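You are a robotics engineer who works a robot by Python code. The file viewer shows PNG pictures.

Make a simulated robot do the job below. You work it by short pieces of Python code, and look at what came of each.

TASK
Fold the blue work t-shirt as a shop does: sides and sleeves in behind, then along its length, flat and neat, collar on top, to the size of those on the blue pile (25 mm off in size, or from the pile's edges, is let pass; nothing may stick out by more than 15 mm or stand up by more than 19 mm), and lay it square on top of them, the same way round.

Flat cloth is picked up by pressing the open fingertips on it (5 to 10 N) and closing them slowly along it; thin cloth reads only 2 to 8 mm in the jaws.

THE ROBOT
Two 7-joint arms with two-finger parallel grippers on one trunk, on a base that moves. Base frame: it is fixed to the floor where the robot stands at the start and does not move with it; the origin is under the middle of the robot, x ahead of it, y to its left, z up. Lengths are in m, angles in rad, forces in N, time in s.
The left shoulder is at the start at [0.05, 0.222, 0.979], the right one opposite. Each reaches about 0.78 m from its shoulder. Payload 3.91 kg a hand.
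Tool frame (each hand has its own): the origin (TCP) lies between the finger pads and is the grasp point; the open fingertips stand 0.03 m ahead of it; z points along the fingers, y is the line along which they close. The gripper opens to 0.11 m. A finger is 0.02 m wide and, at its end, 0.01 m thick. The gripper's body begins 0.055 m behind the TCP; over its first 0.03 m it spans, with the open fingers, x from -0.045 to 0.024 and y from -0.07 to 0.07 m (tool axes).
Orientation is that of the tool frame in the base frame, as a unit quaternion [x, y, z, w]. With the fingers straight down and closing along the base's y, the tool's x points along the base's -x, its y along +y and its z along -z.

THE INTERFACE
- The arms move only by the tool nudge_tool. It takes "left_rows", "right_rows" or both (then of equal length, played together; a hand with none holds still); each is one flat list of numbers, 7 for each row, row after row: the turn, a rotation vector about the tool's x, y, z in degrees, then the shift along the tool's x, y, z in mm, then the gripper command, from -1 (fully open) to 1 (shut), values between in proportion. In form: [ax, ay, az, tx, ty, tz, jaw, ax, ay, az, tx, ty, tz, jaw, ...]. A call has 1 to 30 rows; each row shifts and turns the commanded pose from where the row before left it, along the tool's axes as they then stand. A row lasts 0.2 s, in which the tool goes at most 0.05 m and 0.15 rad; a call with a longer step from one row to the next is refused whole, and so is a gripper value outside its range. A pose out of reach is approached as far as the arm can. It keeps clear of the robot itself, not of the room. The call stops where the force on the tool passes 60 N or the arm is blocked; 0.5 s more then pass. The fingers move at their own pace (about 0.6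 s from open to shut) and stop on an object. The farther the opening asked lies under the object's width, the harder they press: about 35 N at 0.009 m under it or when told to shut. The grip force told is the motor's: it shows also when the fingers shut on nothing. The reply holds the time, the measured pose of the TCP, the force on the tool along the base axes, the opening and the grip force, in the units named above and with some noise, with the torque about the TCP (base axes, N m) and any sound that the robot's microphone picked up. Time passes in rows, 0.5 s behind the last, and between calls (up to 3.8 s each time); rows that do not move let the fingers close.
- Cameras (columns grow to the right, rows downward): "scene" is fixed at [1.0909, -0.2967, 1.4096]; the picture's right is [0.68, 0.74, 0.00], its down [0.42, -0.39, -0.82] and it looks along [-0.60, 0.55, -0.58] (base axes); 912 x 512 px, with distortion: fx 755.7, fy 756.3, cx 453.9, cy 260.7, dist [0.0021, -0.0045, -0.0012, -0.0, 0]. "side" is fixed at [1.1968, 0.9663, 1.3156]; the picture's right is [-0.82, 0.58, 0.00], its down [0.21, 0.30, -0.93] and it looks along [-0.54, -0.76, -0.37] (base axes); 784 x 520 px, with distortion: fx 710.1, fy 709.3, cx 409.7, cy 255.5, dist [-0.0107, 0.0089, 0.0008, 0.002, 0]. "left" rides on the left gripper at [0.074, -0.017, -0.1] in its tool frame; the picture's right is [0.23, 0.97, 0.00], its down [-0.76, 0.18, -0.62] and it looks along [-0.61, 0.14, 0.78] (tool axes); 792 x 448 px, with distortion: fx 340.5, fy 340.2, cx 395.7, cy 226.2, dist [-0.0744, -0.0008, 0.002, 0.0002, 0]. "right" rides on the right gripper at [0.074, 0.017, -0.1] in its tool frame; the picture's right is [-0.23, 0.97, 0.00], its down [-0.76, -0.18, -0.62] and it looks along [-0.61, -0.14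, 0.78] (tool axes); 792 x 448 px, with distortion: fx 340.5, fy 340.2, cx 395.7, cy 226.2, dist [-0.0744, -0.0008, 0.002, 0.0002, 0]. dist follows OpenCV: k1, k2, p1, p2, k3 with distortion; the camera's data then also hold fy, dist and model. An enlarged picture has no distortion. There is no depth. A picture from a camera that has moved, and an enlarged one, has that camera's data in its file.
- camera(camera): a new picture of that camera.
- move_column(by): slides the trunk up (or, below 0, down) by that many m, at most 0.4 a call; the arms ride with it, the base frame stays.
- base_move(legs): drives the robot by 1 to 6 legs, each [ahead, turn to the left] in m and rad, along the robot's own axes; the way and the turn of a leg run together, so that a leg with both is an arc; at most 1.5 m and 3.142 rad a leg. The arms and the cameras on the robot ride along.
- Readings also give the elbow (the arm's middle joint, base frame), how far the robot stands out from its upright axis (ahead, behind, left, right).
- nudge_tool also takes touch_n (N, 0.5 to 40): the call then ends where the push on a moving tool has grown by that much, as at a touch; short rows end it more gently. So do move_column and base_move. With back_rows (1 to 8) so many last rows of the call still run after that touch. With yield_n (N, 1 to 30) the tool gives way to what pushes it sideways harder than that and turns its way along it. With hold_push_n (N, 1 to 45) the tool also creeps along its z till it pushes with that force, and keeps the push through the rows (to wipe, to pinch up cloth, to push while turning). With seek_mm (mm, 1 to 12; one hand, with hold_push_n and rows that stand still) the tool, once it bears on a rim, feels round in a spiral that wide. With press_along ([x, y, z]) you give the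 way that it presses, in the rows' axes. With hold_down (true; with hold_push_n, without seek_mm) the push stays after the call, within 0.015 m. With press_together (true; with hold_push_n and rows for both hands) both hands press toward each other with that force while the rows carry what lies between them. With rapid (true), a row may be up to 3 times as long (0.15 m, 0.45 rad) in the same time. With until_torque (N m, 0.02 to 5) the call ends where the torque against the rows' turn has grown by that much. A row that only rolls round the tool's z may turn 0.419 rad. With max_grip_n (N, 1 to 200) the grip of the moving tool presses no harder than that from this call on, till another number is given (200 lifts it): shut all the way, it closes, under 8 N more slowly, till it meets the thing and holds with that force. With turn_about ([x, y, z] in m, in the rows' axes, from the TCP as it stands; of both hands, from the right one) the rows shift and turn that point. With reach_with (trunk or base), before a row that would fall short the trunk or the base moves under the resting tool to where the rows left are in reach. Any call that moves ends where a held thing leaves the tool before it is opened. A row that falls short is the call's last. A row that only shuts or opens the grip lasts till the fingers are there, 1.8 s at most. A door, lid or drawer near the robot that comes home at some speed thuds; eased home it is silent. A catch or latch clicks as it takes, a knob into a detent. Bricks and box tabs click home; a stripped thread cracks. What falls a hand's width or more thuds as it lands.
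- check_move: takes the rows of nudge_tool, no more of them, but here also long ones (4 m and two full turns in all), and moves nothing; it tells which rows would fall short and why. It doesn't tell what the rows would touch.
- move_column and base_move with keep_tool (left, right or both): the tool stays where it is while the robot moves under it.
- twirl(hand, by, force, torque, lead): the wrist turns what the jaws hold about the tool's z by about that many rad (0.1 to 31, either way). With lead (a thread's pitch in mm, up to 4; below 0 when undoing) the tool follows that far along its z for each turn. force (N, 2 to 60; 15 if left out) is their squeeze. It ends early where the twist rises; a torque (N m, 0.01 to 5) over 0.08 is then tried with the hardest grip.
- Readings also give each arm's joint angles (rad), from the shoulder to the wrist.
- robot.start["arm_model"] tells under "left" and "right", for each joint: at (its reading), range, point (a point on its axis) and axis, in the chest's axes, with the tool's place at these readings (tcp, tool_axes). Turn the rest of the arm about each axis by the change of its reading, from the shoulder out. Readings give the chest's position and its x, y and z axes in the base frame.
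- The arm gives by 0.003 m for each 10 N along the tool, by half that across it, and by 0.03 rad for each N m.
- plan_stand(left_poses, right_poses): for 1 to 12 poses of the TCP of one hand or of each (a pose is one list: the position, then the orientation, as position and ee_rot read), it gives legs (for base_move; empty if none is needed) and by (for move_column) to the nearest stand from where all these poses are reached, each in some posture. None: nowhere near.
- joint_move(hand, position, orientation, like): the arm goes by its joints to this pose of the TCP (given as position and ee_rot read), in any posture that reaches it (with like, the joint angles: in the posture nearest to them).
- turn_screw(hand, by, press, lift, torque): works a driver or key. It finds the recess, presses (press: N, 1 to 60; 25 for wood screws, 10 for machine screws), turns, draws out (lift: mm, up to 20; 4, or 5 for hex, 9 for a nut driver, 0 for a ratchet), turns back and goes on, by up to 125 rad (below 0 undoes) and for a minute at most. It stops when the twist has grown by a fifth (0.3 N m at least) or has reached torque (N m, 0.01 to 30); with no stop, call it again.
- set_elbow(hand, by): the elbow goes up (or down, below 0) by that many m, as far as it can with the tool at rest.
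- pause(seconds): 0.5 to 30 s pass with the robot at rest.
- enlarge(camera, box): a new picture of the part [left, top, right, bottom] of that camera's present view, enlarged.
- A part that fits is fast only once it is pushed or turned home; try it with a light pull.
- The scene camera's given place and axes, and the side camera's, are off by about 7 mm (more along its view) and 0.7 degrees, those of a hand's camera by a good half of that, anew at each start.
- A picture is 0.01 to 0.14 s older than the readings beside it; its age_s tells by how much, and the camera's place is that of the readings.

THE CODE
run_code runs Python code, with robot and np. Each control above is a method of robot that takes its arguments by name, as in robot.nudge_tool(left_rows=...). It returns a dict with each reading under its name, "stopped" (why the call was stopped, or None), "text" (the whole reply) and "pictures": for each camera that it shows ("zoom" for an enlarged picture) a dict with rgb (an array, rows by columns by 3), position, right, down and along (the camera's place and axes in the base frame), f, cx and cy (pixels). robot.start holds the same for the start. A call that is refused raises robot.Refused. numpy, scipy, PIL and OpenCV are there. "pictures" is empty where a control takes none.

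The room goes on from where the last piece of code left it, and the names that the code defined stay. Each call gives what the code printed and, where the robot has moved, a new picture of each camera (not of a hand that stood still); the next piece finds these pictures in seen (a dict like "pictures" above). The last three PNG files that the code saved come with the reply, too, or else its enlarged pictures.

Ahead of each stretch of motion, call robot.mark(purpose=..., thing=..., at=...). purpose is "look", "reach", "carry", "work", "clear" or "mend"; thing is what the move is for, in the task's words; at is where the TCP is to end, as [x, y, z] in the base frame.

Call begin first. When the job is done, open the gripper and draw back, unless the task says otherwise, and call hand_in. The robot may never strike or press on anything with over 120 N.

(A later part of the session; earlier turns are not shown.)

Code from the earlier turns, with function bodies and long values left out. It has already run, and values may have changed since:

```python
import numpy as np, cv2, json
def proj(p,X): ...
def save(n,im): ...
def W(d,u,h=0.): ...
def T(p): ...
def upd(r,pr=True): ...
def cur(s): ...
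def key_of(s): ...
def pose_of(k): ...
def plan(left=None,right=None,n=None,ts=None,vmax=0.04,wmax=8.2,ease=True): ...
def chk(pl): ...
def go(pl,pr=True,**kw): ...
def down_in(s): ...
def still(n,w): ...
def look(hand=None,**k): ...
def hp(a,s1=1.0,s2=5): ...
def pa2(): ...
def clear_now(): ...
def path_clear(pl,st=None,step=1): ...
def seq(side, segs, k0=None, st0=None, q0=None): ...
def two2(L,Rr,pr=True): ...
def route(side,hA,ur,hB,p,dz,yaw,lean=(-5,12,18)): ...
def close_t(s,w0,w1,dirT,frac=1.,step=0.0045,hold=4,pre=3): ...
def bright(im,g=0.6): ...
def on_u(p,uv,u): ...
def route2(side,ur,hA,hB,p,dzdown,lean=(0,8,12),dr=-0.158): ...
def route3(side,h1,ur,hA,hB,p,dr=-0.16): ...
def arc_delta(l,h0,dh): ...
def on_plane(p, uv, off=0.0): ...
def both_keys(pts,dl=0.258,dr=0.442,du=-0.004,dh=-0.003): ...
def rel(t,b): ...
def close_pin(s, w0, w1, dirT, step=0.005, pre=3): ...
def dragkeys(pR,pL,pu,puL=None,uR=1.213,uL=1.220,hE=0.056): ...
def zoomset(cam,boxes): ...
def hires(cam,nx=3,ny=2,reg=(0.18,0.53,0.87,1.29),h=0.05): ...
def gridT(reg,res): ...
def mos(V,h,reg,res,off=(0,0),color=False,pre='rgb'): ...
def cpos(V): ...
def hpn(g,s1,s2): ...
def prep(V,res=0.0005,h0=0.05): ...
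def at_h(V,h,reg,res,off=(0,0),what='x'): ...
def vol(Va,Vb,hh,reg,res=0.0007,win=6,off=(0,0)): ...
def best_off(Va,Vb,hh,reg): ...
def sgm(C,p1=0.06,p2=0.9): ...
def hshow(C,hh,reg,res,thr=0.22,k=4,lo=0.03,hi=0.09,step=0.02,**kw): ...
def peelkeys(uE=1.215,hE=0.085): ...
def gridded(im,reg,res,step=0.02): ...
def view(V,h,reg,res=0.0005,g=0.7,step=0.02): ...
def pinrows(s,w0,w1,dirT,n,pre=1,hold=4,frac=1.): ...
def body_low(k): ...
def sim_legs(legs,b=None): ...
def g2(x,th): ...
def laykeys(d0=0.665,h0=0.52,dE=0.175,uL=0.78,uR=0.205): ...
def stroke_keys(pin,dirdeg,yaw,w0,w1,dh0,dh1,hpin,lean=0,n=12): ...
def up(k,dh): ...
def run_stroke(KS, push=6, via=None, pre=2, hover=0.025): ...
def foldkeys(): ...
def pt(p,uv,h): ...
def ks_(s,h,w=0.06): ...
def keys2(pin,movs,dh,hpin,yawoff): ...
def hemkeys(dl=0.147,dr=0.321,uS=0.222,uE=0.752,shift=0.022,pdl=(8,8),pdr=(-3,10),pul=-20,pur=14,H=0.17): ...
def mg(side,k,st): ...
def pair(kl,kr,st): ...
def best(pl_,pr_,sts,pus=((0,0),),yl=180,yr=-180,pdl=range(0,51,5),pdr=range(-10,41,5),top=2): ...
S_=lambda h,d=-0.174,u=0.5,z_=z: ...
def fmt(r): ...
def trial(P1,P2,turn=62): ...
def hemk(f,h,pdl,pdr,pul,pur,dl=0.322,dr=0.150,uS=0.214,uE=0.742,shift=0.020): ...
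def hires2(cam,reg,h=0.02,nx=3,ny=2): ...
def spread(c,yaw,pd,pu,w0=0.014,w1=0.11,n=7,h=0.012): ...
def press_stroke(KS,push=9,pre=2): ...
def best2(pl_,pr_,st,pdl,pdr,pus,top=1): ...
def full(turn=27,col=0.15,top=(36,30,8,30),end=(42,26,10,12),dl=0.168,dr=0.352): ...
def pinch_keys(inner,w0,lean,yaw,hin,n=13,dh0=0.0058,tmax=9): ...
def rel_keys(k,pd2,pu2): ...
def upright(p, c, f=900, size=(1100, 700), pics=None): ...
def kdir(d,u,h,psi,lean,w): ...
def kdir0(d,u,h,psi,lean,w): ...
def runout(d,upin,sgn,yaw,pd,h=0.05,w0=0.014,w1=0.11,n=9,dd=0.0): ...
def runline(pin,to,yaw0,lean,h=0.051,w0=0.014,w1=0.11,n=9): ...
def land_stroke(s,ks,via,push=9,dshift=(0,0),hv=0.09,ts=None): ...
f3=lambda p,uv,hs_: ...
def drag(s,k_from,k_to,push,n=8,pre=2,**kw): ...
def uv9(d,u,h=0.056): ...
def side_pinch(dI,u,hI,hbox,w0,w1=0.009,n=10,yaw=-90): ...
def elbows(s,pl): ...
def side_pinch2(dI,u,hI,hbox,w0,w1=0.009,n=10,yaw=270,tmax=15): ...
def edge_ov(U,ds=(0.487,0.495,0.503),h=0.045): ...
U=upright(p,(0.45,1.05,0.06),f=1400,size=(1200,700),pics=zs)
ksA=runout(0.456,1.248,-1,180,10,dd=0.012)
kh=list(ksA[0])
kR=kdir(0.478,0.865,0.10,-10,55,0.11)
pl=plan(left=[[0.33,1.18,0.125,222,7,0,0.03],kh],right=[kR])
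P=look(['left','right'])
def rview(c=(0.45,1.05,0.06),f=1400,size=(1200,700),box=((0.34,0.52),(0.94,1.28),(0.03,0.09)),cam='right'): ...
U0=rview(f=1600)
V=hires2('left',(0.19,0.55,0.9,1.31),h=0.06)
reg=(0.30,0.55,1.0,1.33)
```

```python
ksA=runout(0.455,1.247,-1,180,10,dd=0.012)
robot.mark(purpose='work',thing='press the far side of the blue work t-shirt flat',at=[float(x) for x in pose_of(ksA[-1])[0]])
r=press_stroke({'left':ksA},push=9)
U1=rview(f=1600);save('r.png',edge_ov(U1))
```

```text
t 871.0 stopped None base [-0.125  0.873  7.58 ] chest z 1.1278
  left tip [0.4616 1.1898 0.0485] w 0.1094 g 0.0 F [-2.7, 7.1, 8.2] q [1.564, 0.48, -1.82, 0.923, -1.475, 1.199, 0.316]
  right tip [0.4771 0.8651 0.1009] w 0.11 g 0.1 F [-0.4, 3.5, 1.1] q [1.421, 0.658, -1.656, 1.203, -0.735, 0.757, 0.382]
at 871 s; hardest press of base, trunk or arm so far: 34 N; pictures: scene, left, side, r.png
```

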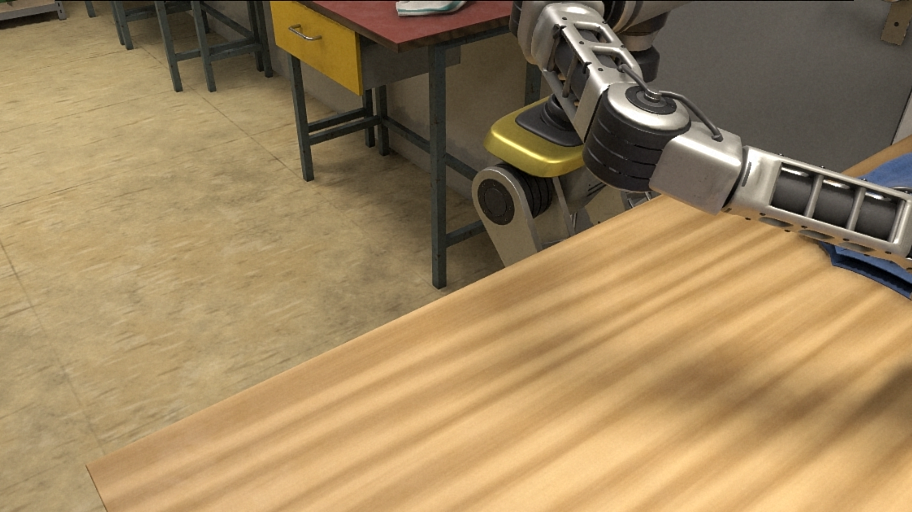

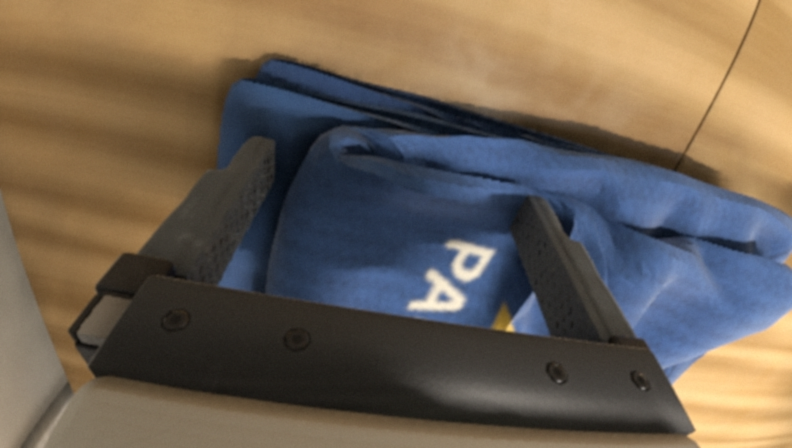

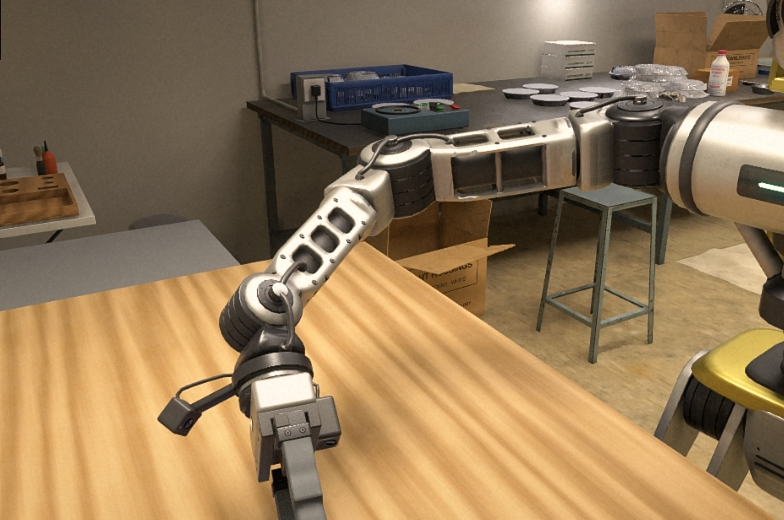

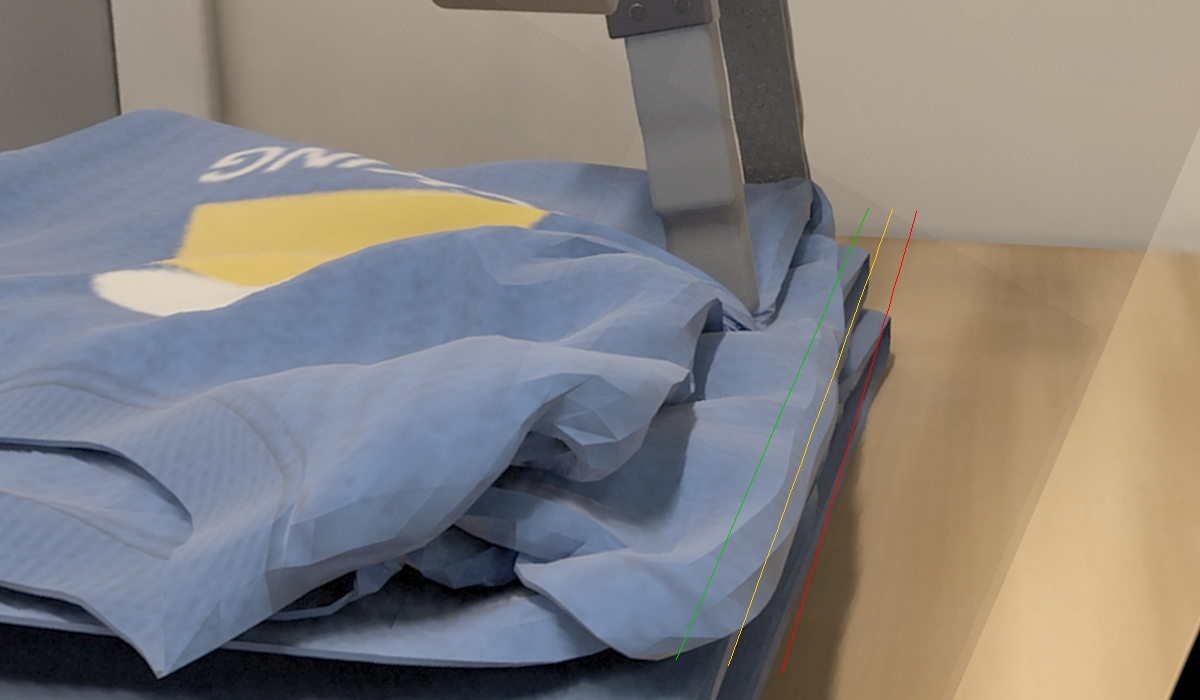

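```python
V1=hires2('left',(0.3,0.55,0.95,1.31),h=0.06)
reg=(0.36,0.54,0.95,1.31)
a=gridded(bright(mos(V,0.06,reg,0.0004).astype(np.uint8)),reg,0.0004)
b=gridded(bright(mos(V1,0.055,reg,0.0004).astype(np.uint8)),reg,0.0004)
save('o.png',np.vstack([a,b]))
```

```text
at 871 s; hardest press of base, trunk or arm so far: 34 N; pictures: o.png
```

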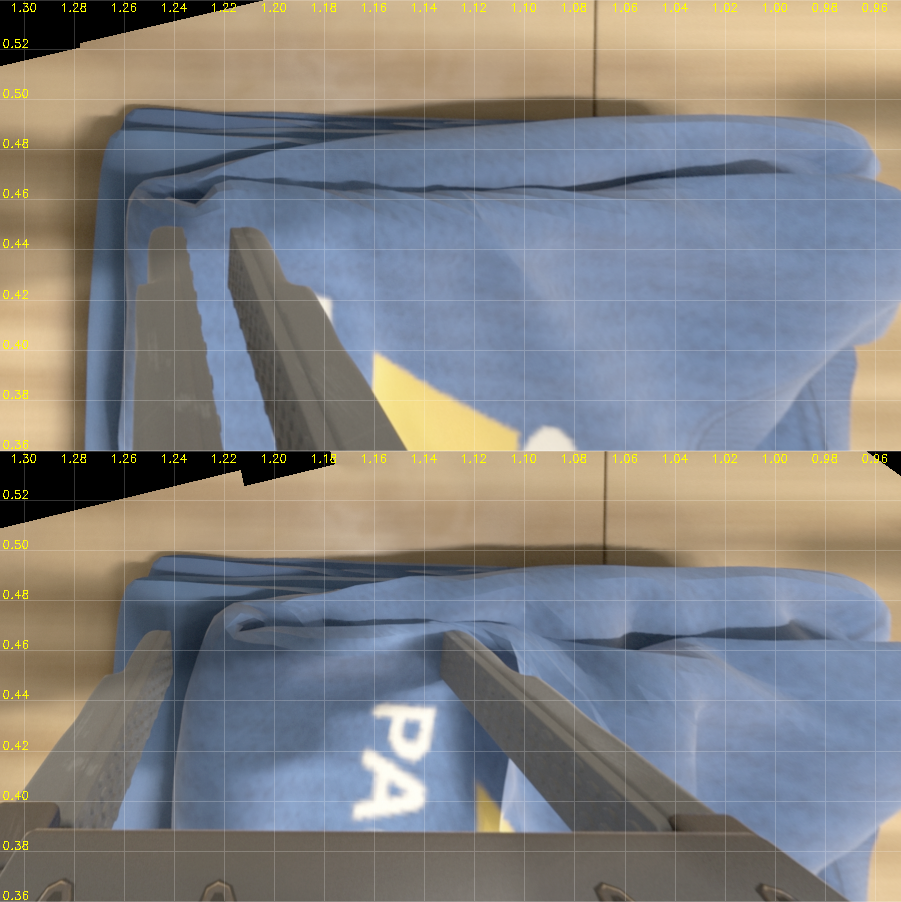

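```python
k0=key_of('left');k0[3:6]=[180,10,0];k1=k0.copy();k1[0]+=0.003;k1[1]+=0.036
robot.mark(purpose='mend',thing='draw the far side of the blue work t-shirt back toward its fold',at=[float(x) for x in pose_of(k1)[0]])
r=drag('left',k0,k1,8,n=7,pre=1)
U1=rview(f=1600);save('r.png',edge_ov(U1))
V2=hires2('left',(0.3,0.55,0.95,1.31),h=0.06)
c=gridded(bright(mos(V2,0.055,reg,0.0004).astype(np.uint8)),reg,0.0004)
save('o.png',np.vstack([a,c]))
```

```text
t 873.0 stopped None base [-0.125  0.873  7.58 ] chest z 1.1278
  left tip [0.4649 1.219  0.0477] w 0.11 g 0.1 F [-2.6, -3.2, 6.6] q [1.545, 0.496, -1.798, 0.831, -1.443, 1.206, 0.197]
  right tip [0.4772 0.8647 0.1008] w 0.11 g 0.1 F [-0.4, 3.5, 1.2] q [1.421, 0.658, -1.656, 1.203, -0.735, 0.757, 0.382]
at 874 s; hardest press of base, trunk or arm so far: 34 N; pictures: scene, left, side, r.png, o.png
```

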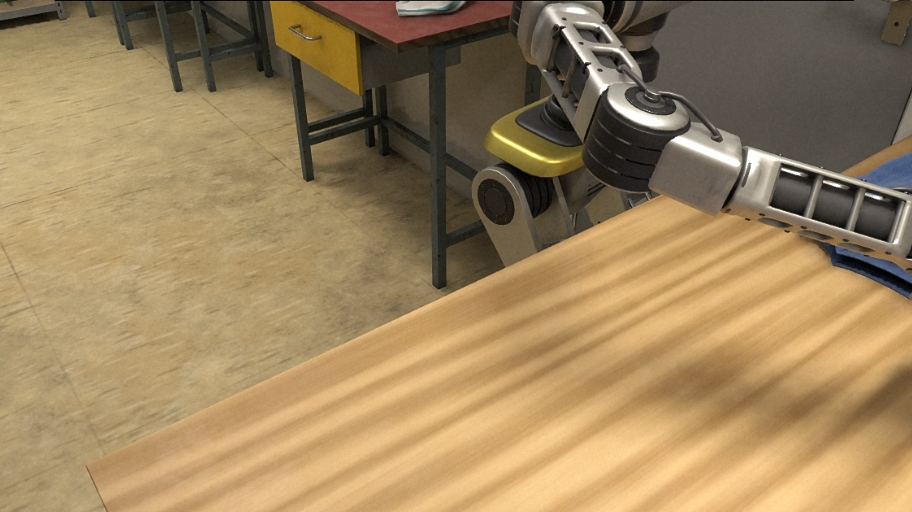

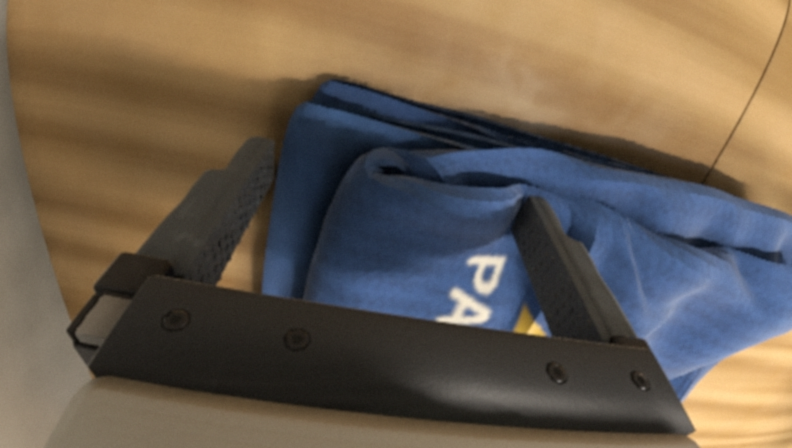

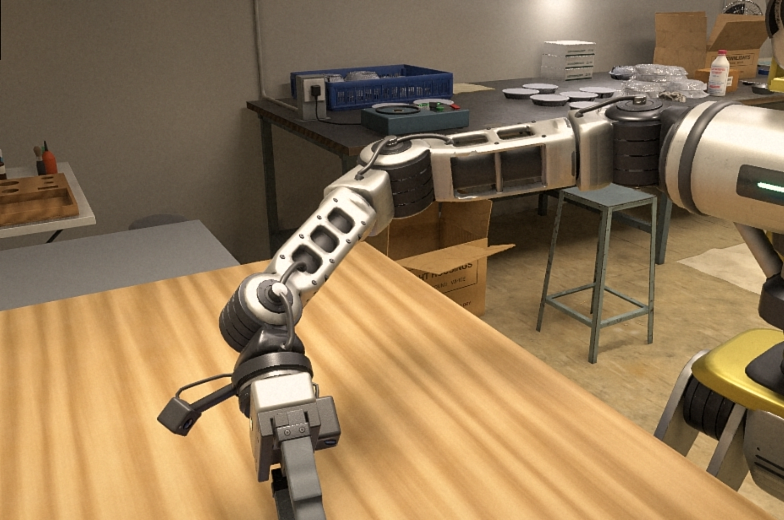

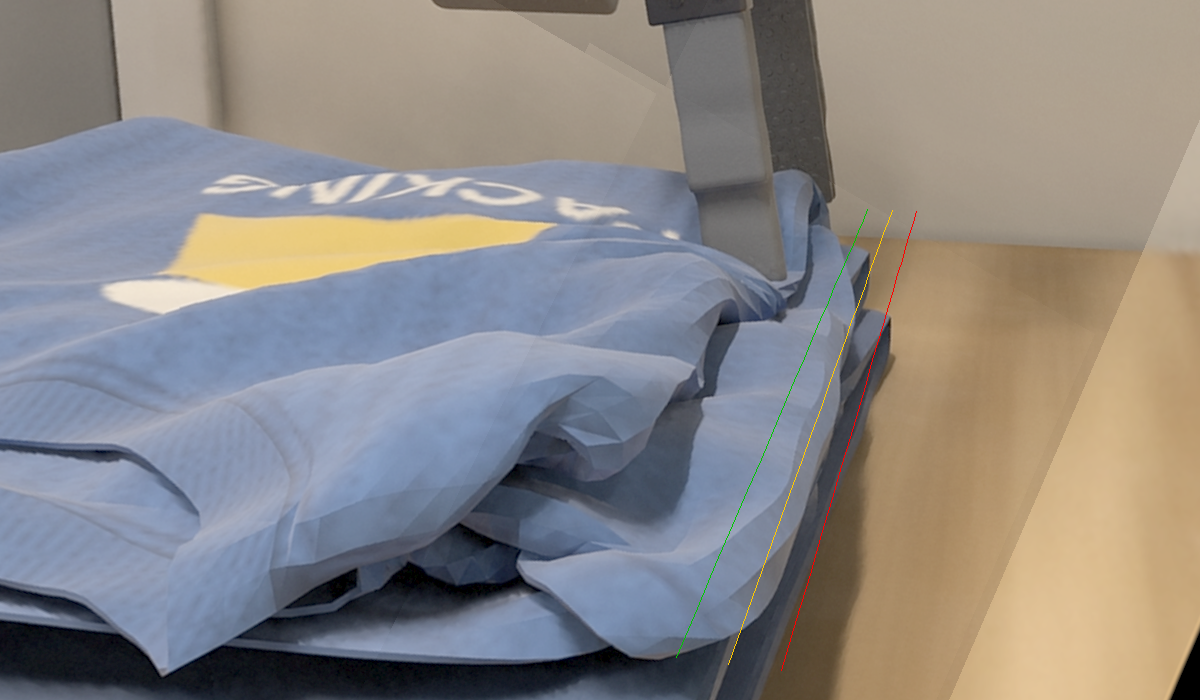

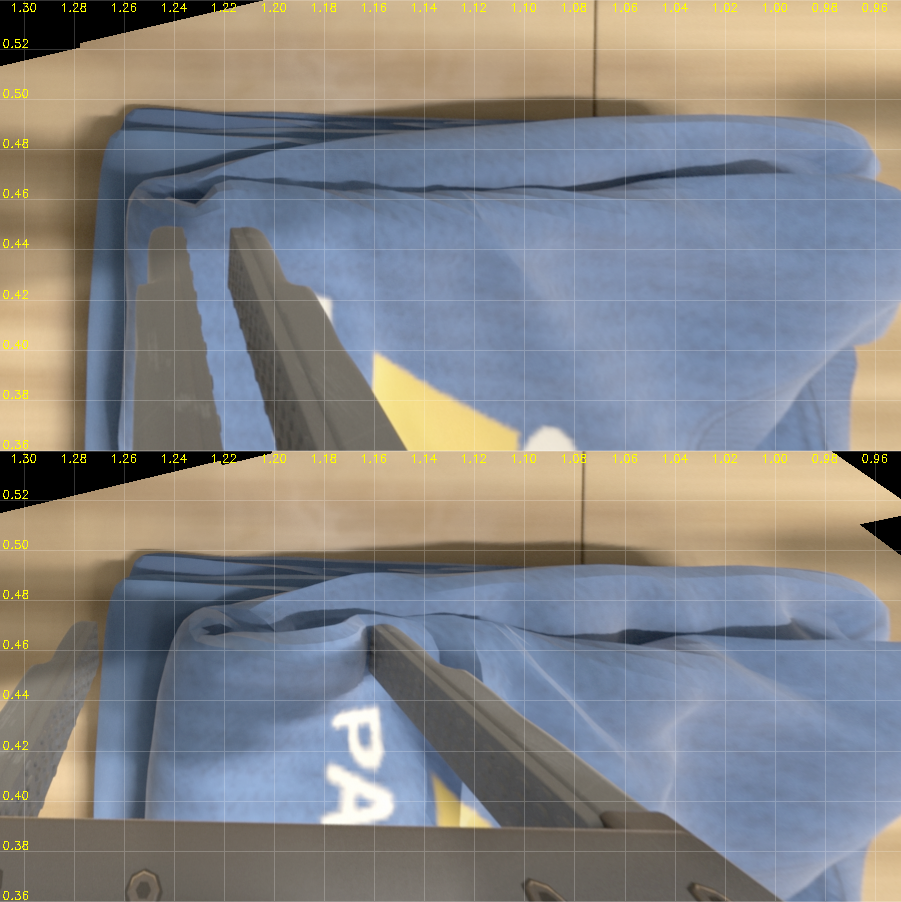

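```python
k0=key_of('left');k0[3:6]=[180,10,0];k1=k0.copy();k1[0]+=0.0;k1[1]+=0.042
pl=plan(left=[k1],n=8);chk(pl);print(elbows('left',pl)[-1])
robot.mark(purpose='mend',thing='draw the far side of the blue work t-shirt back toward its fold',at=[float(x) for x in pose_of(k1)[0]])
r=drag('left',k0,k1,9,n=8,pre=1)
U1=rview(f=1600);save('r.png',edge_ov(U1))
V2=hires2('left',(0.3,0.55,0.95,1.31),h=0.06)
c=gridded(bright(mos(V2,0.055,reg,0.0004).astype(np.uint8)),reg,0.0004)
save('o.png',np.vstack([a,c]))
```

```text
check 8 every row is in reach
[0.142 1.267 0.314]
t 876.0 stopped None base [-0.125  0.873  7.58 ] chest z 1.1278
  left tip [0.4651 1.2592 0.0461] w 0.11 g 0.1 F [-1.7, -4.5, 8.9] q [1.522, 0.513, -1.772, 0.71, -1.414, 1.215, 0.056]
  right tip [0.4772 0.8645 0.1009] w 0.11 g 0.1 F [-0.4, 3.6, 1.2] q [1.421, 0.658, -1.656, 1.203, -0.735, 0.757, 0.382]
at 876 s; hardest press of base, trunk or arm so far: 34 N; pictures: scene, left, side, r.png, o.png
```

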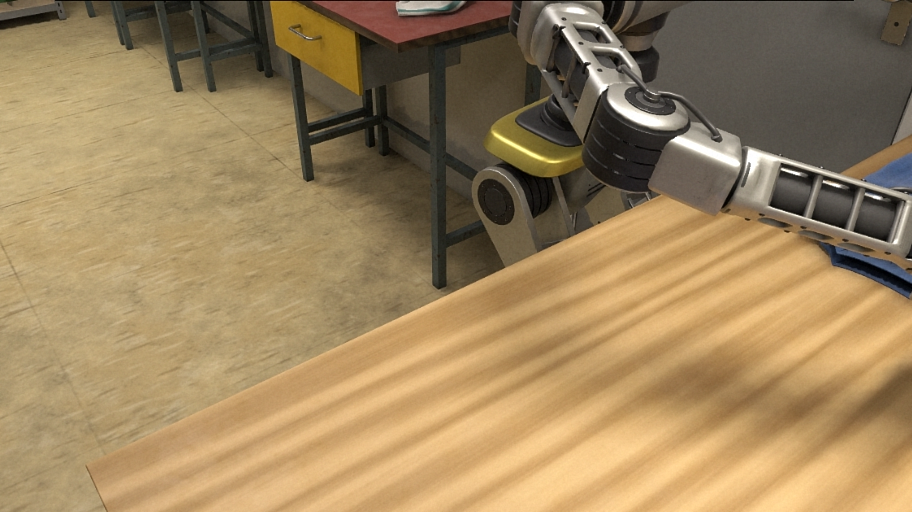

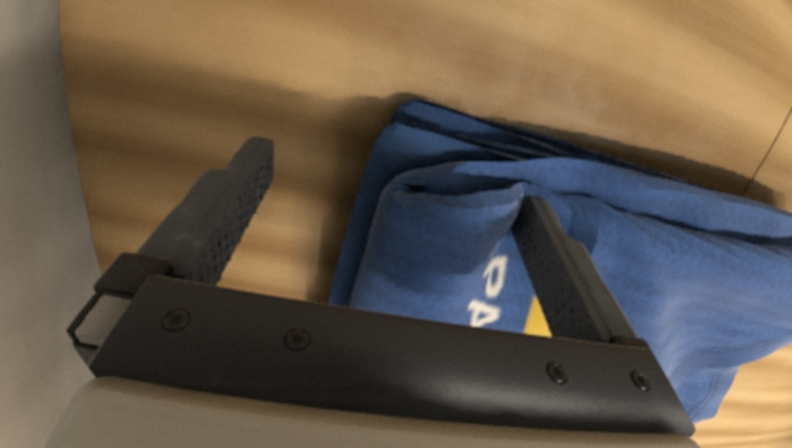

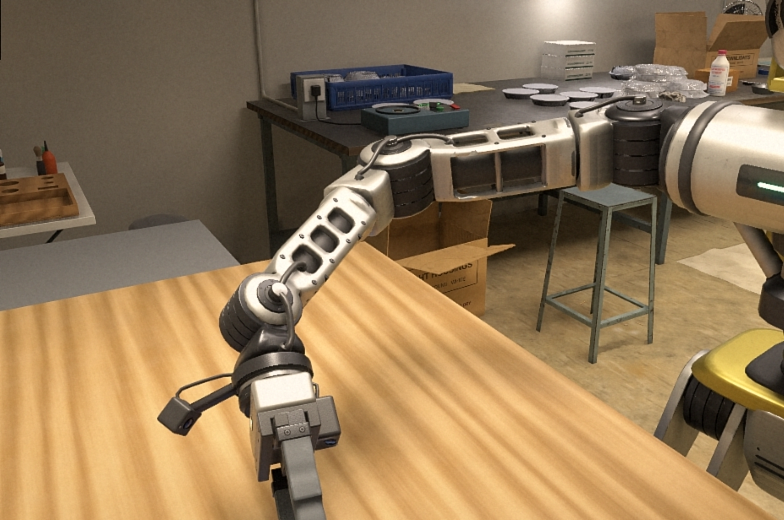

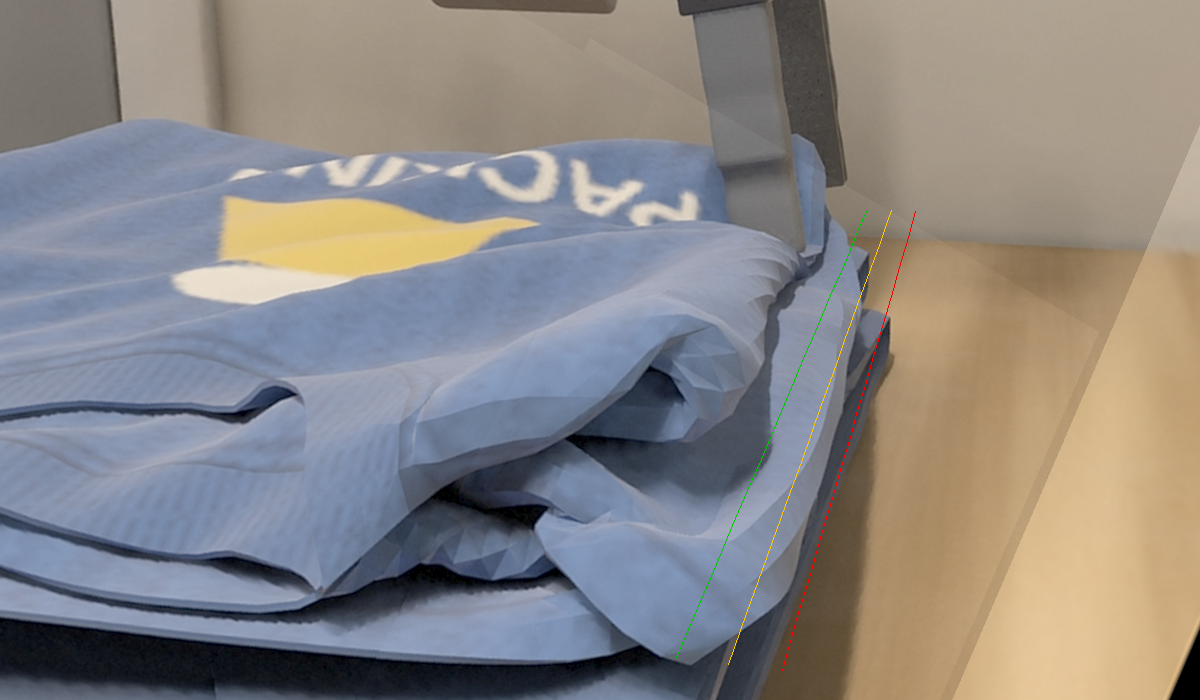

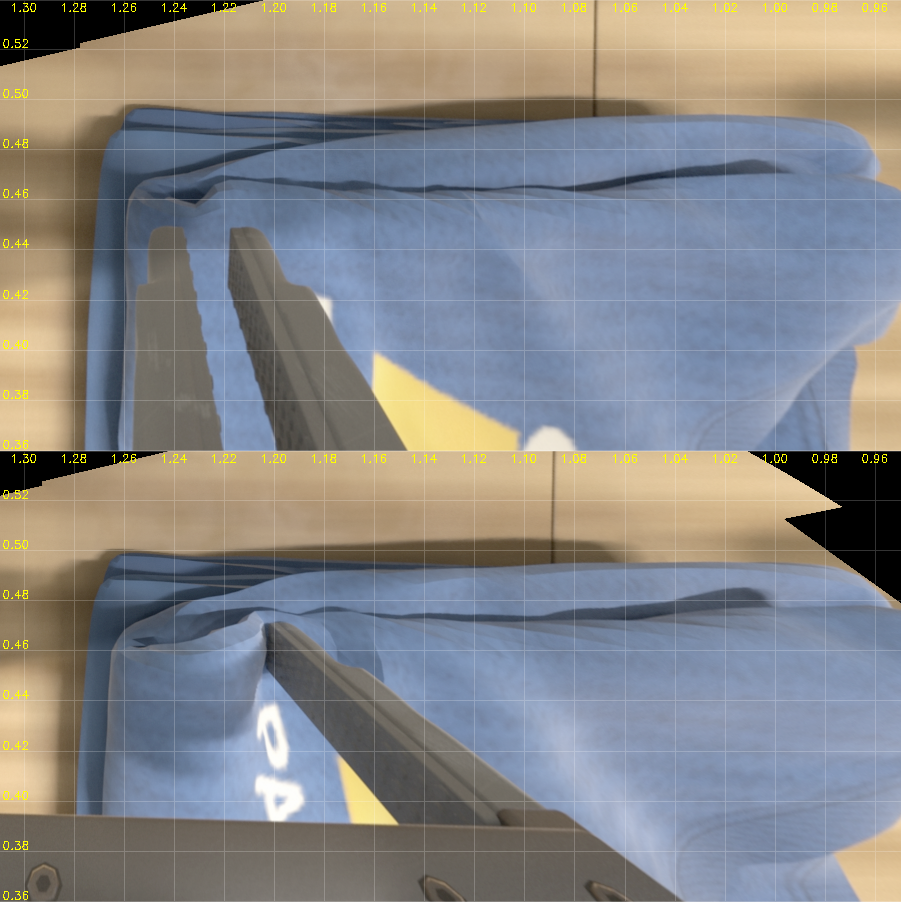

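```python
for uv in [(790,275),(765,330),(765,355),(740,400),(690,440),(700,318),(655,365),(570,440),(420,505),(845,350),(815,480),(785,590),(690,660),(540,520)]:
    print(uv,f3(U1,uv,[0.055,0.065,0.075,0.085]))
kS0=kdir(0.466,1.125,0.052,0,28,0.0);kS1=kdir(0.472,0.99,0.05,0,28,0.0)
kh=up(kS0,0.05)
pl=plan(right=[kdir(0.472,0.97,0.135,-5,40,0.03),kh]);chk(pl);print(path_clear(pl));print(body_low(kS0))
print([body_low(k) for k in pl['keys']['right']])
```

```text
(790, 275) [(0.478, 1.14, 0.055), (0.483, 1.102, 0.065), (0.488, 1.065, 0.075), (0.492, 1.027, 0.085)]
(765, 330) [(0.479, 1.089, 0.055), (0.484, 1.057, 0.065), (0.488, 1.024, 0.075), (0.493, 0.991, 0.085)]
(765, 355) [(0.482, 1.071, 0.055), (0.486, 1.04, 0.065), (0.491, 1.008, 0.075), (0.495, 0.977, 0.085)]
(740, 400) [(0.482, 1.04, 0.055), (0.486, 1.012, 0.065), (0.49, 0.983, 0.075), (0.495, 0.955, 0.085)]
(690, 440) [(0.476, 1.015, 0.055), (0.481, 0.989, 0.065), (0.486, 0.963, 0.075), (0.491, 0.937, 0.085)]
(700, 318) [(0.463, 1.095, 0.055), (0.469, 1.062, 0.065), (0.475, 1.029, 0.075), (0.481, 0.995, 0.085)]
(655, 365) [(0.46, 1.058, 0.055), (0.467, 1.028, 0.065), (0.473, 0.998, 0.075), (0.479, 0.968, 0.085)]
(570, 440) [(0.454, 1.01, 0.055), (0.461, 0.984, 0.065), (0.468, 0.959, 0.075), (0.475, 0.933, 0.085)]
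(420, 505) [(0.438, 0.974, 0.055), (0.446, 0.952, 0.065), (0.455, 0.929, 0.075), (0.463, 0.907, 0.085)]
(845, 350) [(0.499, 1.079, 0.055), (0.502, 1.047, 0.065), (0.504, 1.015, 0.075), (0.507, 0.983, 0.085)]
(815, 480) [(0.501, 1.001, 0.055), (0.504, 0.976, 0.065), (0.506, 0.952, 0.075), (0.509, 0.927, 0.085)]
(785, 590) [(0.502, 0.956, 0.055), (0.505, 0.936, 0.065), (0.507, 0.915, 0.075), (0.51, 0.895, 0.085)]
(690, 660) [(0.493, 0.932, 0.055), (0.496, 0.913, 0.065), (0.499, 0.895, 0.075), (0.503, 0.877, 0.085)]
(540, 520) [(0.459, 0.972, 0.055), (0.466, 0.951, 0.065), (0.472, 0.929, 0.075), (0.479, 0.907, 0.085)]
check 10 right hand would fall short: row 8, 9, 10 (row 8: the arm is stretched; short by 0.017 m and 0.017 rad; no clear posture reaches the last pose from here; it does with the base 0.2 m ahead and 0.0 to the left; with reach_with the robot looks for a place from which the rows are in reach)
right {'at': 7, 'why': 'none', 'D': np.float64(0.593)}
[0.421 1.023 0.094]
[array([0.414, 0.774, 0.104]), array([0.415, 0.789, 0.119]), array([0.416, 0.809, 0.133]), array([0.417, 0.835, 0.146]), array([0.418, 0.866, 0.155]), array([0.419, 0.9  , 0.159]), array([0.488, 0.933, 0.159]), array([0.489, 0.969, 0.155]), array([0.49, 1.  , 0.15]), array([0.421, 1.023, 0.144])]
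at 876 s; hardest press of base, trunk or arm so far: 34 N; pictures: scene, side
```

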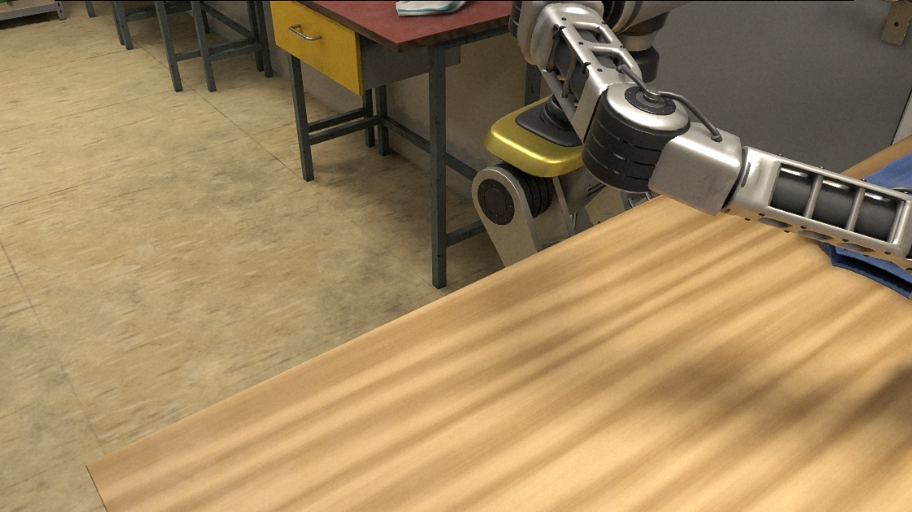

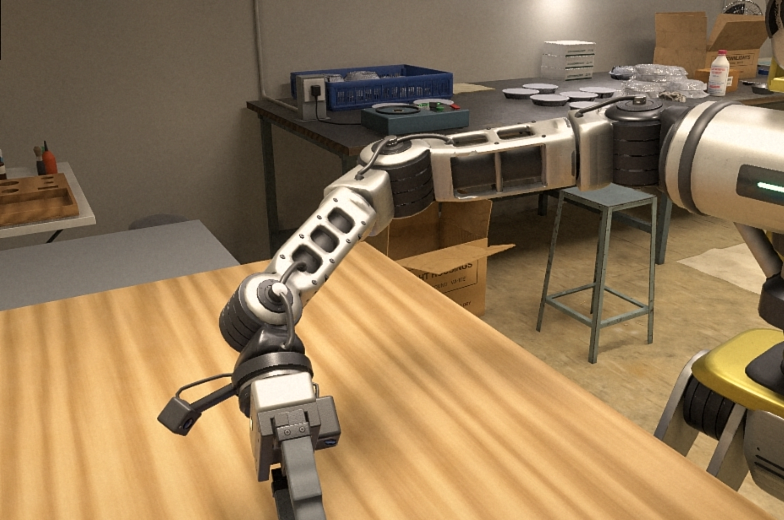

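```python
def tryR(keys,**kw):
    pl=plan(right=keys,**kw);o=path_clear(pl)
    return pl,(o if isinstance(o,str) else (o[2],round(float(o[5]),3),o[-1]))
for psi in(-15,-30,-45):
    for lean in(28,35):
        kS0=kdir(0.468,1.125,0.052,psi,lean,0.0);kh=up(kS0,0.045)
        pl,o=tryR([kdir(0.472,0.97,0.135,(psi-10)/2,42,0.03),kh,kS0]);print(psi,lean,o,body_low(kS0))
```

```text
-15 28 right {'at': 11, 'why': 'none', 'D': np.float64(0.598)} [0.398 1.038 0.094]
-15 35 right {'at': 12, 'why': 'none', 'D': np.float64(0.593)} [0.397 1.034 0.081]
-30 28 right {'at': 12, 'why': 'none', 'D': np.float64(0.596)} [0.378 1.059 0.094]
-30 35 (0.06, 0.582, (0.047, 'body-body')) [0.376 1.056 0.081]
-45 28 right {'at': 12, 'why': 'none', 'D': np.float64(0.591)} [0.364 1.085 0.094]
-45 35 (0.08, 0.575, (0.04, 'body-body')) [0.361 1.082 0.081]
at 876 s; hardest press of base, trunk or arm so far: 34 N; pictures: none, as the robot has not moved
```

```python
for u0 in (1.07,1.09):
  for psi in(-10,-20,-30):
    for lean in(28,33):
        kS0=kdir(0.470,u0,0.052,psi,lean,0.0);kh=up(kS0,0.045)
        pl,o=tryR([kdir(0.474,0.96,0.13,(psi-10)/2,42,0.03),kh,kS0]);print(u0,psi,lean,o,body_low(kS0))
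```

```text
1.07 -10 28 right {'at': 9, 'why': 'none', 'D': np.float64(0.588)} [0.408 0.978 0.094]
1.07 -10 33 (0.2, 0.582, (0.105, 'body-body')) [0.407 0.974 0.085]
1.07 -20 28 (0.18, 0.58, (0.093, 'body-body')) [0.393 0.99  0.094]
1.07 -20 33 (0.3, 0.568, (0.102, 'body-body')) [0.392 0.987 0.085]
1.07 -30 28 (0.24, 0.57, (0.09, 'body-body')) [0.38  1.004 0.094]
1.07 -30 33 (0.33, 0.557, (0.098, 'body-body')) [0.379 1.002 0.085]
1.09 -10 28 right {'at': 10, 'why': 'none', 'D': np.float64(0.597)} [0.408 0.998 0.094]
1.09 -10 33 right {'at': 10, 'why': 'none', 'D': np.float64(0.588)} [0.407 0.994 0.085]
1.09 -20 28 right {'at': 12, 'why': 'none', 'D': np.float64(0.587)} [0.393 1.01  0.094]
1.09 -20 33 (0.18, 0.579, (0.082, 'body-body')) [0.392 1.007 0.085]
1.09 -30 28 (0.1, 0.582, (0.071, 'body-body')) [0.38  1.024 0.094]
1.09 -30 33 (0.23, 0.568, (0.078, 'body-body')) [0.379 1.022 0.085]
at 876 s; hardest press of base, trunk or arm so far: 34 N; pictures: none, as the robot has not moved
```

```python
kS0=kdir(0.4725,1.09,0.056,-25,32,0.0);kS1=kdir(0.478,1.02,0.056,-25,32,0.0);kh=up(kS0,0.04)
pl,o=tryR([kdir(0.474,0.96,0.128,-18,42,0.03),kh]);print(o);t=chk(pl);assert 'every row' in t
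robot.mark(purpose='work',thing='hold the blue work t-shirt down near its fold',at=[float(x) for x in cur('left')[0]])
r=upd(robot.nudge_tool(left_rows=still(3,0.11),hold_push_n=13,press_along=down_in('left'),hold_down=True))
robot.mark(purpose='reach',thing='far shoulder of the blue work t-shirt',at=[float(x) for x in pose_of(kS0)[0]])
pl,o=tryR([kdir(0.474,0.96,0.128,-18,42,0.03),kh]);r=go(pl,pr=False);print(r['stopped'])
robot.mark(purpose='work',thing='press the far shoulder of the blue work t-shirt flat',at=[float(x) for x in pose_of(kS1)[0]])
ks=[list(np.array(kS0)+(np.array(kS1)-np.array(kS0))*f) for f in np.linspace(0,1,9)]
r=press_stroke({'right':ks},push=8)
V2=hires2('left',(0.3,0.55,0.92,1.31),h=0.06)
reg=(0.36,0.54,0.92,1.31)
c=gridded(bright(mos(V2,0.055,reg,0.0004).astype(np.uint8)),reg,0.0004)
V3=hires2('right',(0.3,0.55,0.92,1.31),h=0.06)
c2=gridded(bright(mos(V3,0.055,reg,0.0004).astype(np.uint8)),reg,0.0004)
save('o.png',np.vstack([c,c2]))
```

```text
(0.22, 0.573, (0.089, 'body-body'))
check 8 every row is in reach
t 876.9 stopped None base [-0.125  0.873  7.58 ] chest z 1.1279
  left tip [0.4651 1.2591 0.0455] w 0.11 g 0.4 F [-2.0, -5.1, 11.8] q [1.518, 0.511, -1.768, 0.705, -1.41, 1.213, 0.051]
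  right tip [0.477  0.8644 0.101 ] w 0.11 g 0.0 F [-0.4, 3.5, 1.2] q [1.419, 0.658, -1.656, 1.203, -0.735, 0.757, 0.382]
None
t 883.4 stopped None base [-0.125  0.873  7.58 ] chest z 1.1279
  left tip [0.4653 1.2586 0.0452] w 0.11 g 0.2 F [-1.4, -4.3, 12.5] q [1.517, 0.511, -1.766, 0.702, -1.408, 1.211, 0.049]
  right tip [0.478  1.0248 0.0521] w 0.0 g 27.6 F [2.3, 7.8, 8.0] q [1.593, 0.002, -2.056, 0.834, -1.002, 0.686, 1.206]
at 883 s; hardest press of base, trunk or arm so far: 34 N; pictures: scene, right, side, o.png
```

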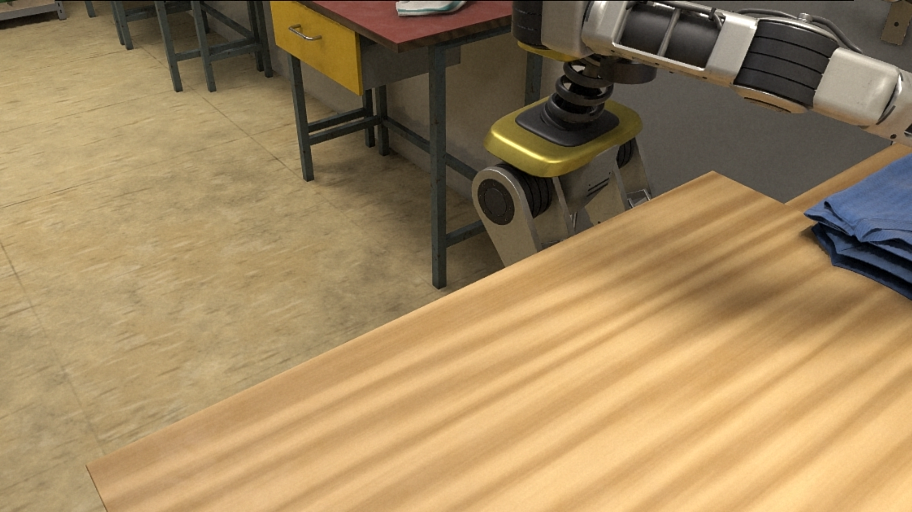

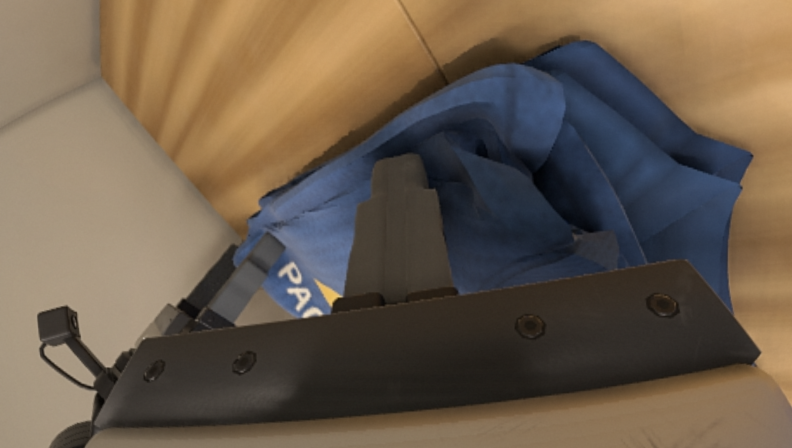

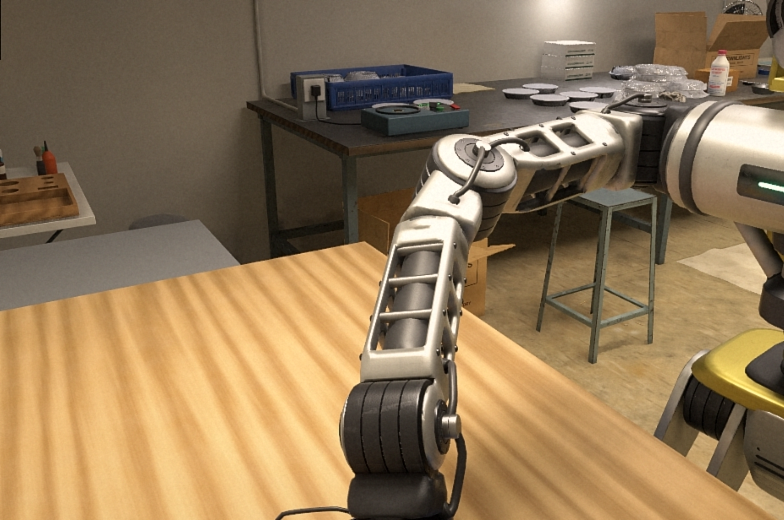

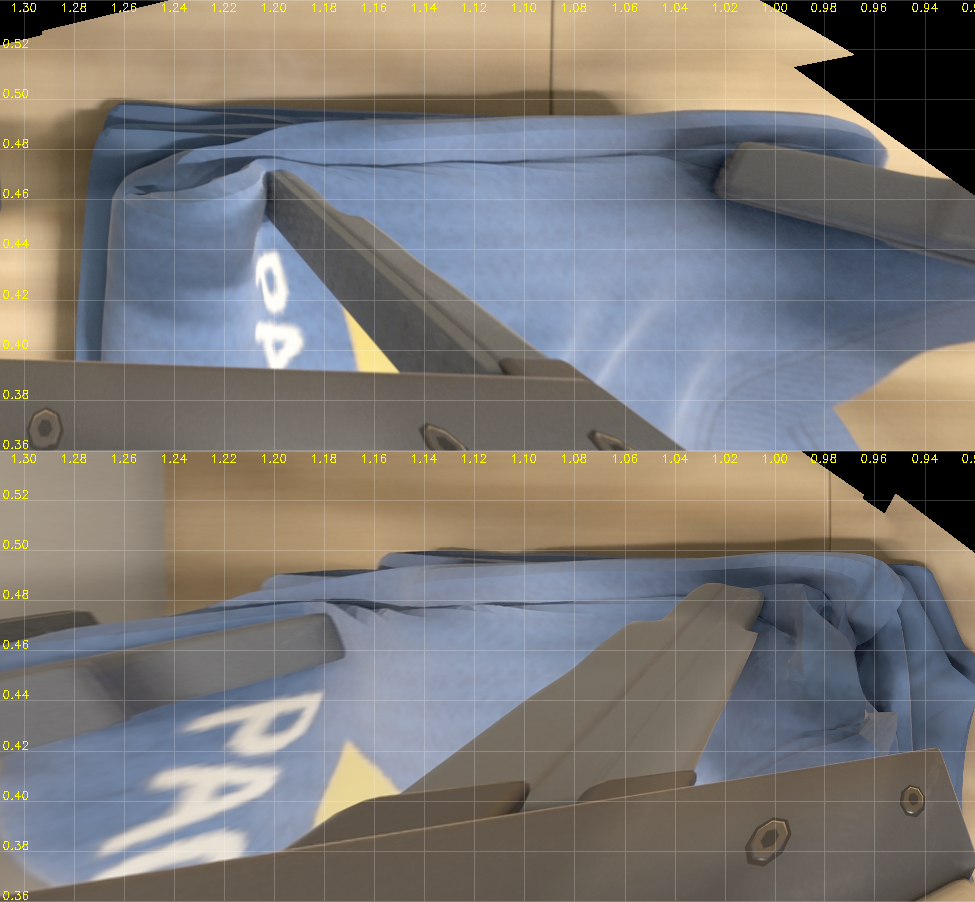

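```python
p=robot.camera(camera='right')['pictures']['right'];print(T(p['position']))
z=robot.enlarge(camera='right',box=[360,40,700,290])['pictures']['zoom']
save('z.png',bright(z['rgb'],0.5))
z2=robot.enlarge(camera='scene',box=[790,150,912,290])['pictures']['zoom'];save('s.png',bright(z2['rgb']))
```

```text
[0.50884797 0.9170782  0.1516    ]
at 883 s; hardest press of base, trunk or arm so far: 34 N; pictures: z.png, s.png
```

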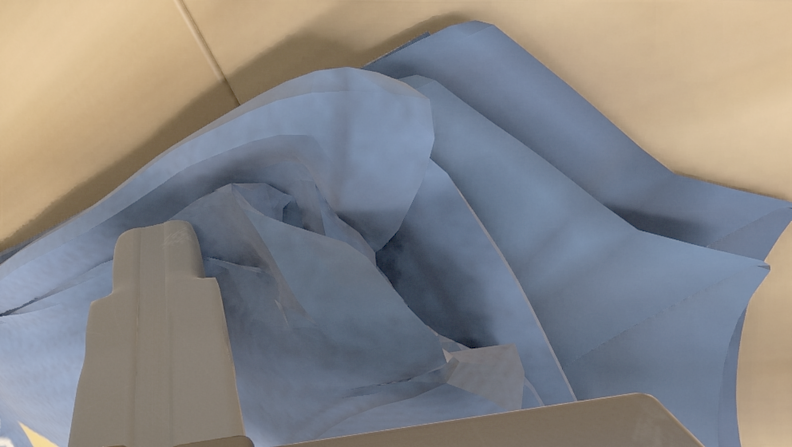

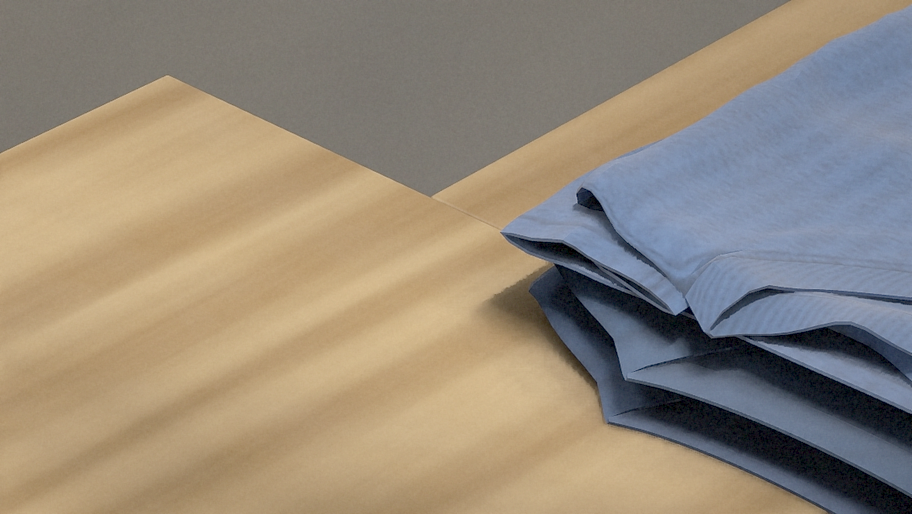

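```python
for nm,uv in [('hem corner',(502,234)),('hem edge',(560,192)),('sh corner',(580,190)),('sh low',(578,205)),('edge',(640,150)),('edge2',(760,88)),('edge3',(900,8)),('hem flap tip',(678,314)),('neck tip',(711,336)),('pile corner',(555,266)),('pile neck',(627,378)),('pile low corner',(530,291)),('low neck',(607,422))]:
    print(nm,f3(z2,uv,[0.02,0.03,0.04,0.05,0.06,0.07]))
```

```text
hem corner [(0.183, 0.983, 0.02), (0.19, 0.966, 0.03), (0.198, 0.949, 0.04), (0.205, 0.932, 0.05), (0.213, 0.915, 0.06), (0.221, 0.899, 0.07)]
hem edge [(0.178, 1.031, 0.02), (0.186, 1.014, 0.03), (0.194, 0.996, 0.04), (0.202, 0.979, 0.05), (0.209, 0.961, 0.06), (0.217, 0.943, 0.07)]
sh corner [(0.182, 1.039, 0.02), (0.19, 1.022, 0.03), (0.198, 1.004, 0.04), (0.205, 0.986, 0.05), (0.213, 0.968, 0.06), (0.221, 0.951, 0.07)]
sh low [(0.189, 1.028, 0.02), (0.196, 1.01, 0.03), (0.204, 0.993, 0.04), (0.211, 0.975, 0.05), (0.219, 0.958, 0.06), (0.226, 0.94, 0.07)]
edge [(0.18, 1.09, 0.02), (0.187, 1.071, 0.03), (0.195, 1.053, 0.04), (0.203, 1.034, 0.05), (0.21, 1.016, 0.06), (0.218, 0.997, 0.07)]
edge2 [(0.182, 1.183, 0.02), (0.19, 1.163, 0.03), (0.197, 1.142, 0.04), (0.205, 1.122, 0.05), (0.212, 1.102, 0.06), (0.22, 1.082, 0.07)]
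edge3 [(0.181, 1.308, 0.02), (0.189, 1.286, 0.03), (0.196, 1.263, 0.04), (0.204, 1.241, 0.05), (0.211, 1.219, 0.06), (0.219, 1.196, 0.07)]
hem flap tip [(0.257, 0.984, 0.02), (0.263, 0.967, 0.03), (0.27, 0.95, 0.04), (0.276, 0.933, 0.05), (0.282, 0.916, 0.06), (0.289, 0.9, 0.07)]
neck tip [(0.273, 0.979, 0.02), (0.279, 0.962, 0.03), (0.285, 0.946, 0.04), (0.291, 0.929, 0.05), (0.297, 0.912, 0.06), (0.303, 0.896, 0.07)]
pile corner [(0.209, 0.977, 0.02), (0.216, 0.961, 0.03), (0.223, 0.944, 0.04), (0.231, 0.927, 0.05), (0.238, 0.911, 0.06), (0.245, 0.894, 0.07)]
pile neck [(0.269, 0.927, 0.02), (0.275, 0.911, 0.03), (0.281, 0.896, 0.04), (0.287, 0.88, 0.05), (0.293, 0.864, 0.06), (0.299, 0.848, 0.07)]
pile low corner [(0.213, 0.953, 0.02), (0.22, 0.937, 0.03), (0.228, 0.92, 0.04), (0.235, 0.904, 0.05), (0.242, 0.888, 0.06), (0.249, 0.872, 0.07)]
low neck [(0.28, 0.895, 0.02), (0.286, 0.88, 0.03), (0.292, 0.865, 0.04), (0.298, 0.849, 0.05), (0.304, 0.834, 0.06), (0.31, 0.819, 0.07)]
at 883 s; hardest press of base, trunk or arm so far: 34 N; pictures: none, as the robot has not moved
```

```python
for nm,uv in [('corner top',(232,185)),('b',(285,200)),('b2',(275,222)),('seam',(360,250)),('seam2',(440,340)),('neck tip',(520,347)),('hem tip',(378,248)),('hem c',(435,110)),('hem out',(330,68)),('fing',(190,222)),('e',(110,260))]:
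    print(nm,f3(z,uv,[0.045,0.055,0.065,0.075]))
```

```text
corner top [(0.484, 0.996, 0.045), (0.486, 0.989, 0.055), (0.489, 0.981, 0.065), (0.491, 0.974, 0.075)]
b [(0.476, 0.986, 0.045), (0.479, 0.979, 0.055), (0.482, 0.973, 0.065), (0.485, 0.967, 0.075)]
b2 [(0.472, 0.991, 0.045), (0.475, 0.984, 0.055), (0.479, 0.977, 0.065), (0.482, 0.97, 0.075)]
seam [(0.459, 0.976, 0.045), (0.464, 0.97, 0.055), (0.468, 0.965, 0.065), (0.473, 0.959, 0.075)]
seam2 [(0.432, 0.968, 0.045), (0.439, 0.964, 0.055), (0.446, 0.959, 0.065), (0.453, 0.954, 0.075)]
neck tip [(0.427, 0.954, 0.045), (0.435, 0.95, 0.055), (0.442, 0.947, 0.065), (0.45, 0.944, 0.075)]
hem tip [(0.458, 0.972, 0.045), (0.463, 0.967, 0.055), (0.468, 0.961, 0.065), (0.472, 0.956, 0.075)]
hem c [(0.481, 0.951, 0.045), (0.484, 0.948, 0.055), (0.486, 0.945, 0.065), (0.489, 0.942, 0.075)]
hem out [(0.496, 0.964, 0.045), (0.497, 0.96, 0.055), (0.498, 0.955, 0.065), (0.5, 0.951, 0.075)]
fing [(0.48, 1.013, 0.045), (0.483, 1.004, 0.055), (0.485, 0.995, 0.065), (0.488, 0.986, 0.075)]
e [(0.479, 1.05, 0.045), (0.482, 1.037, 0.055), (0.485, 1.025, 0.065), (0.487, 1.012, 0.075)]
at 883 s; hardest press of base, trunk or arm so far: 34 N; pictures: none, as the robot has not moved
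```

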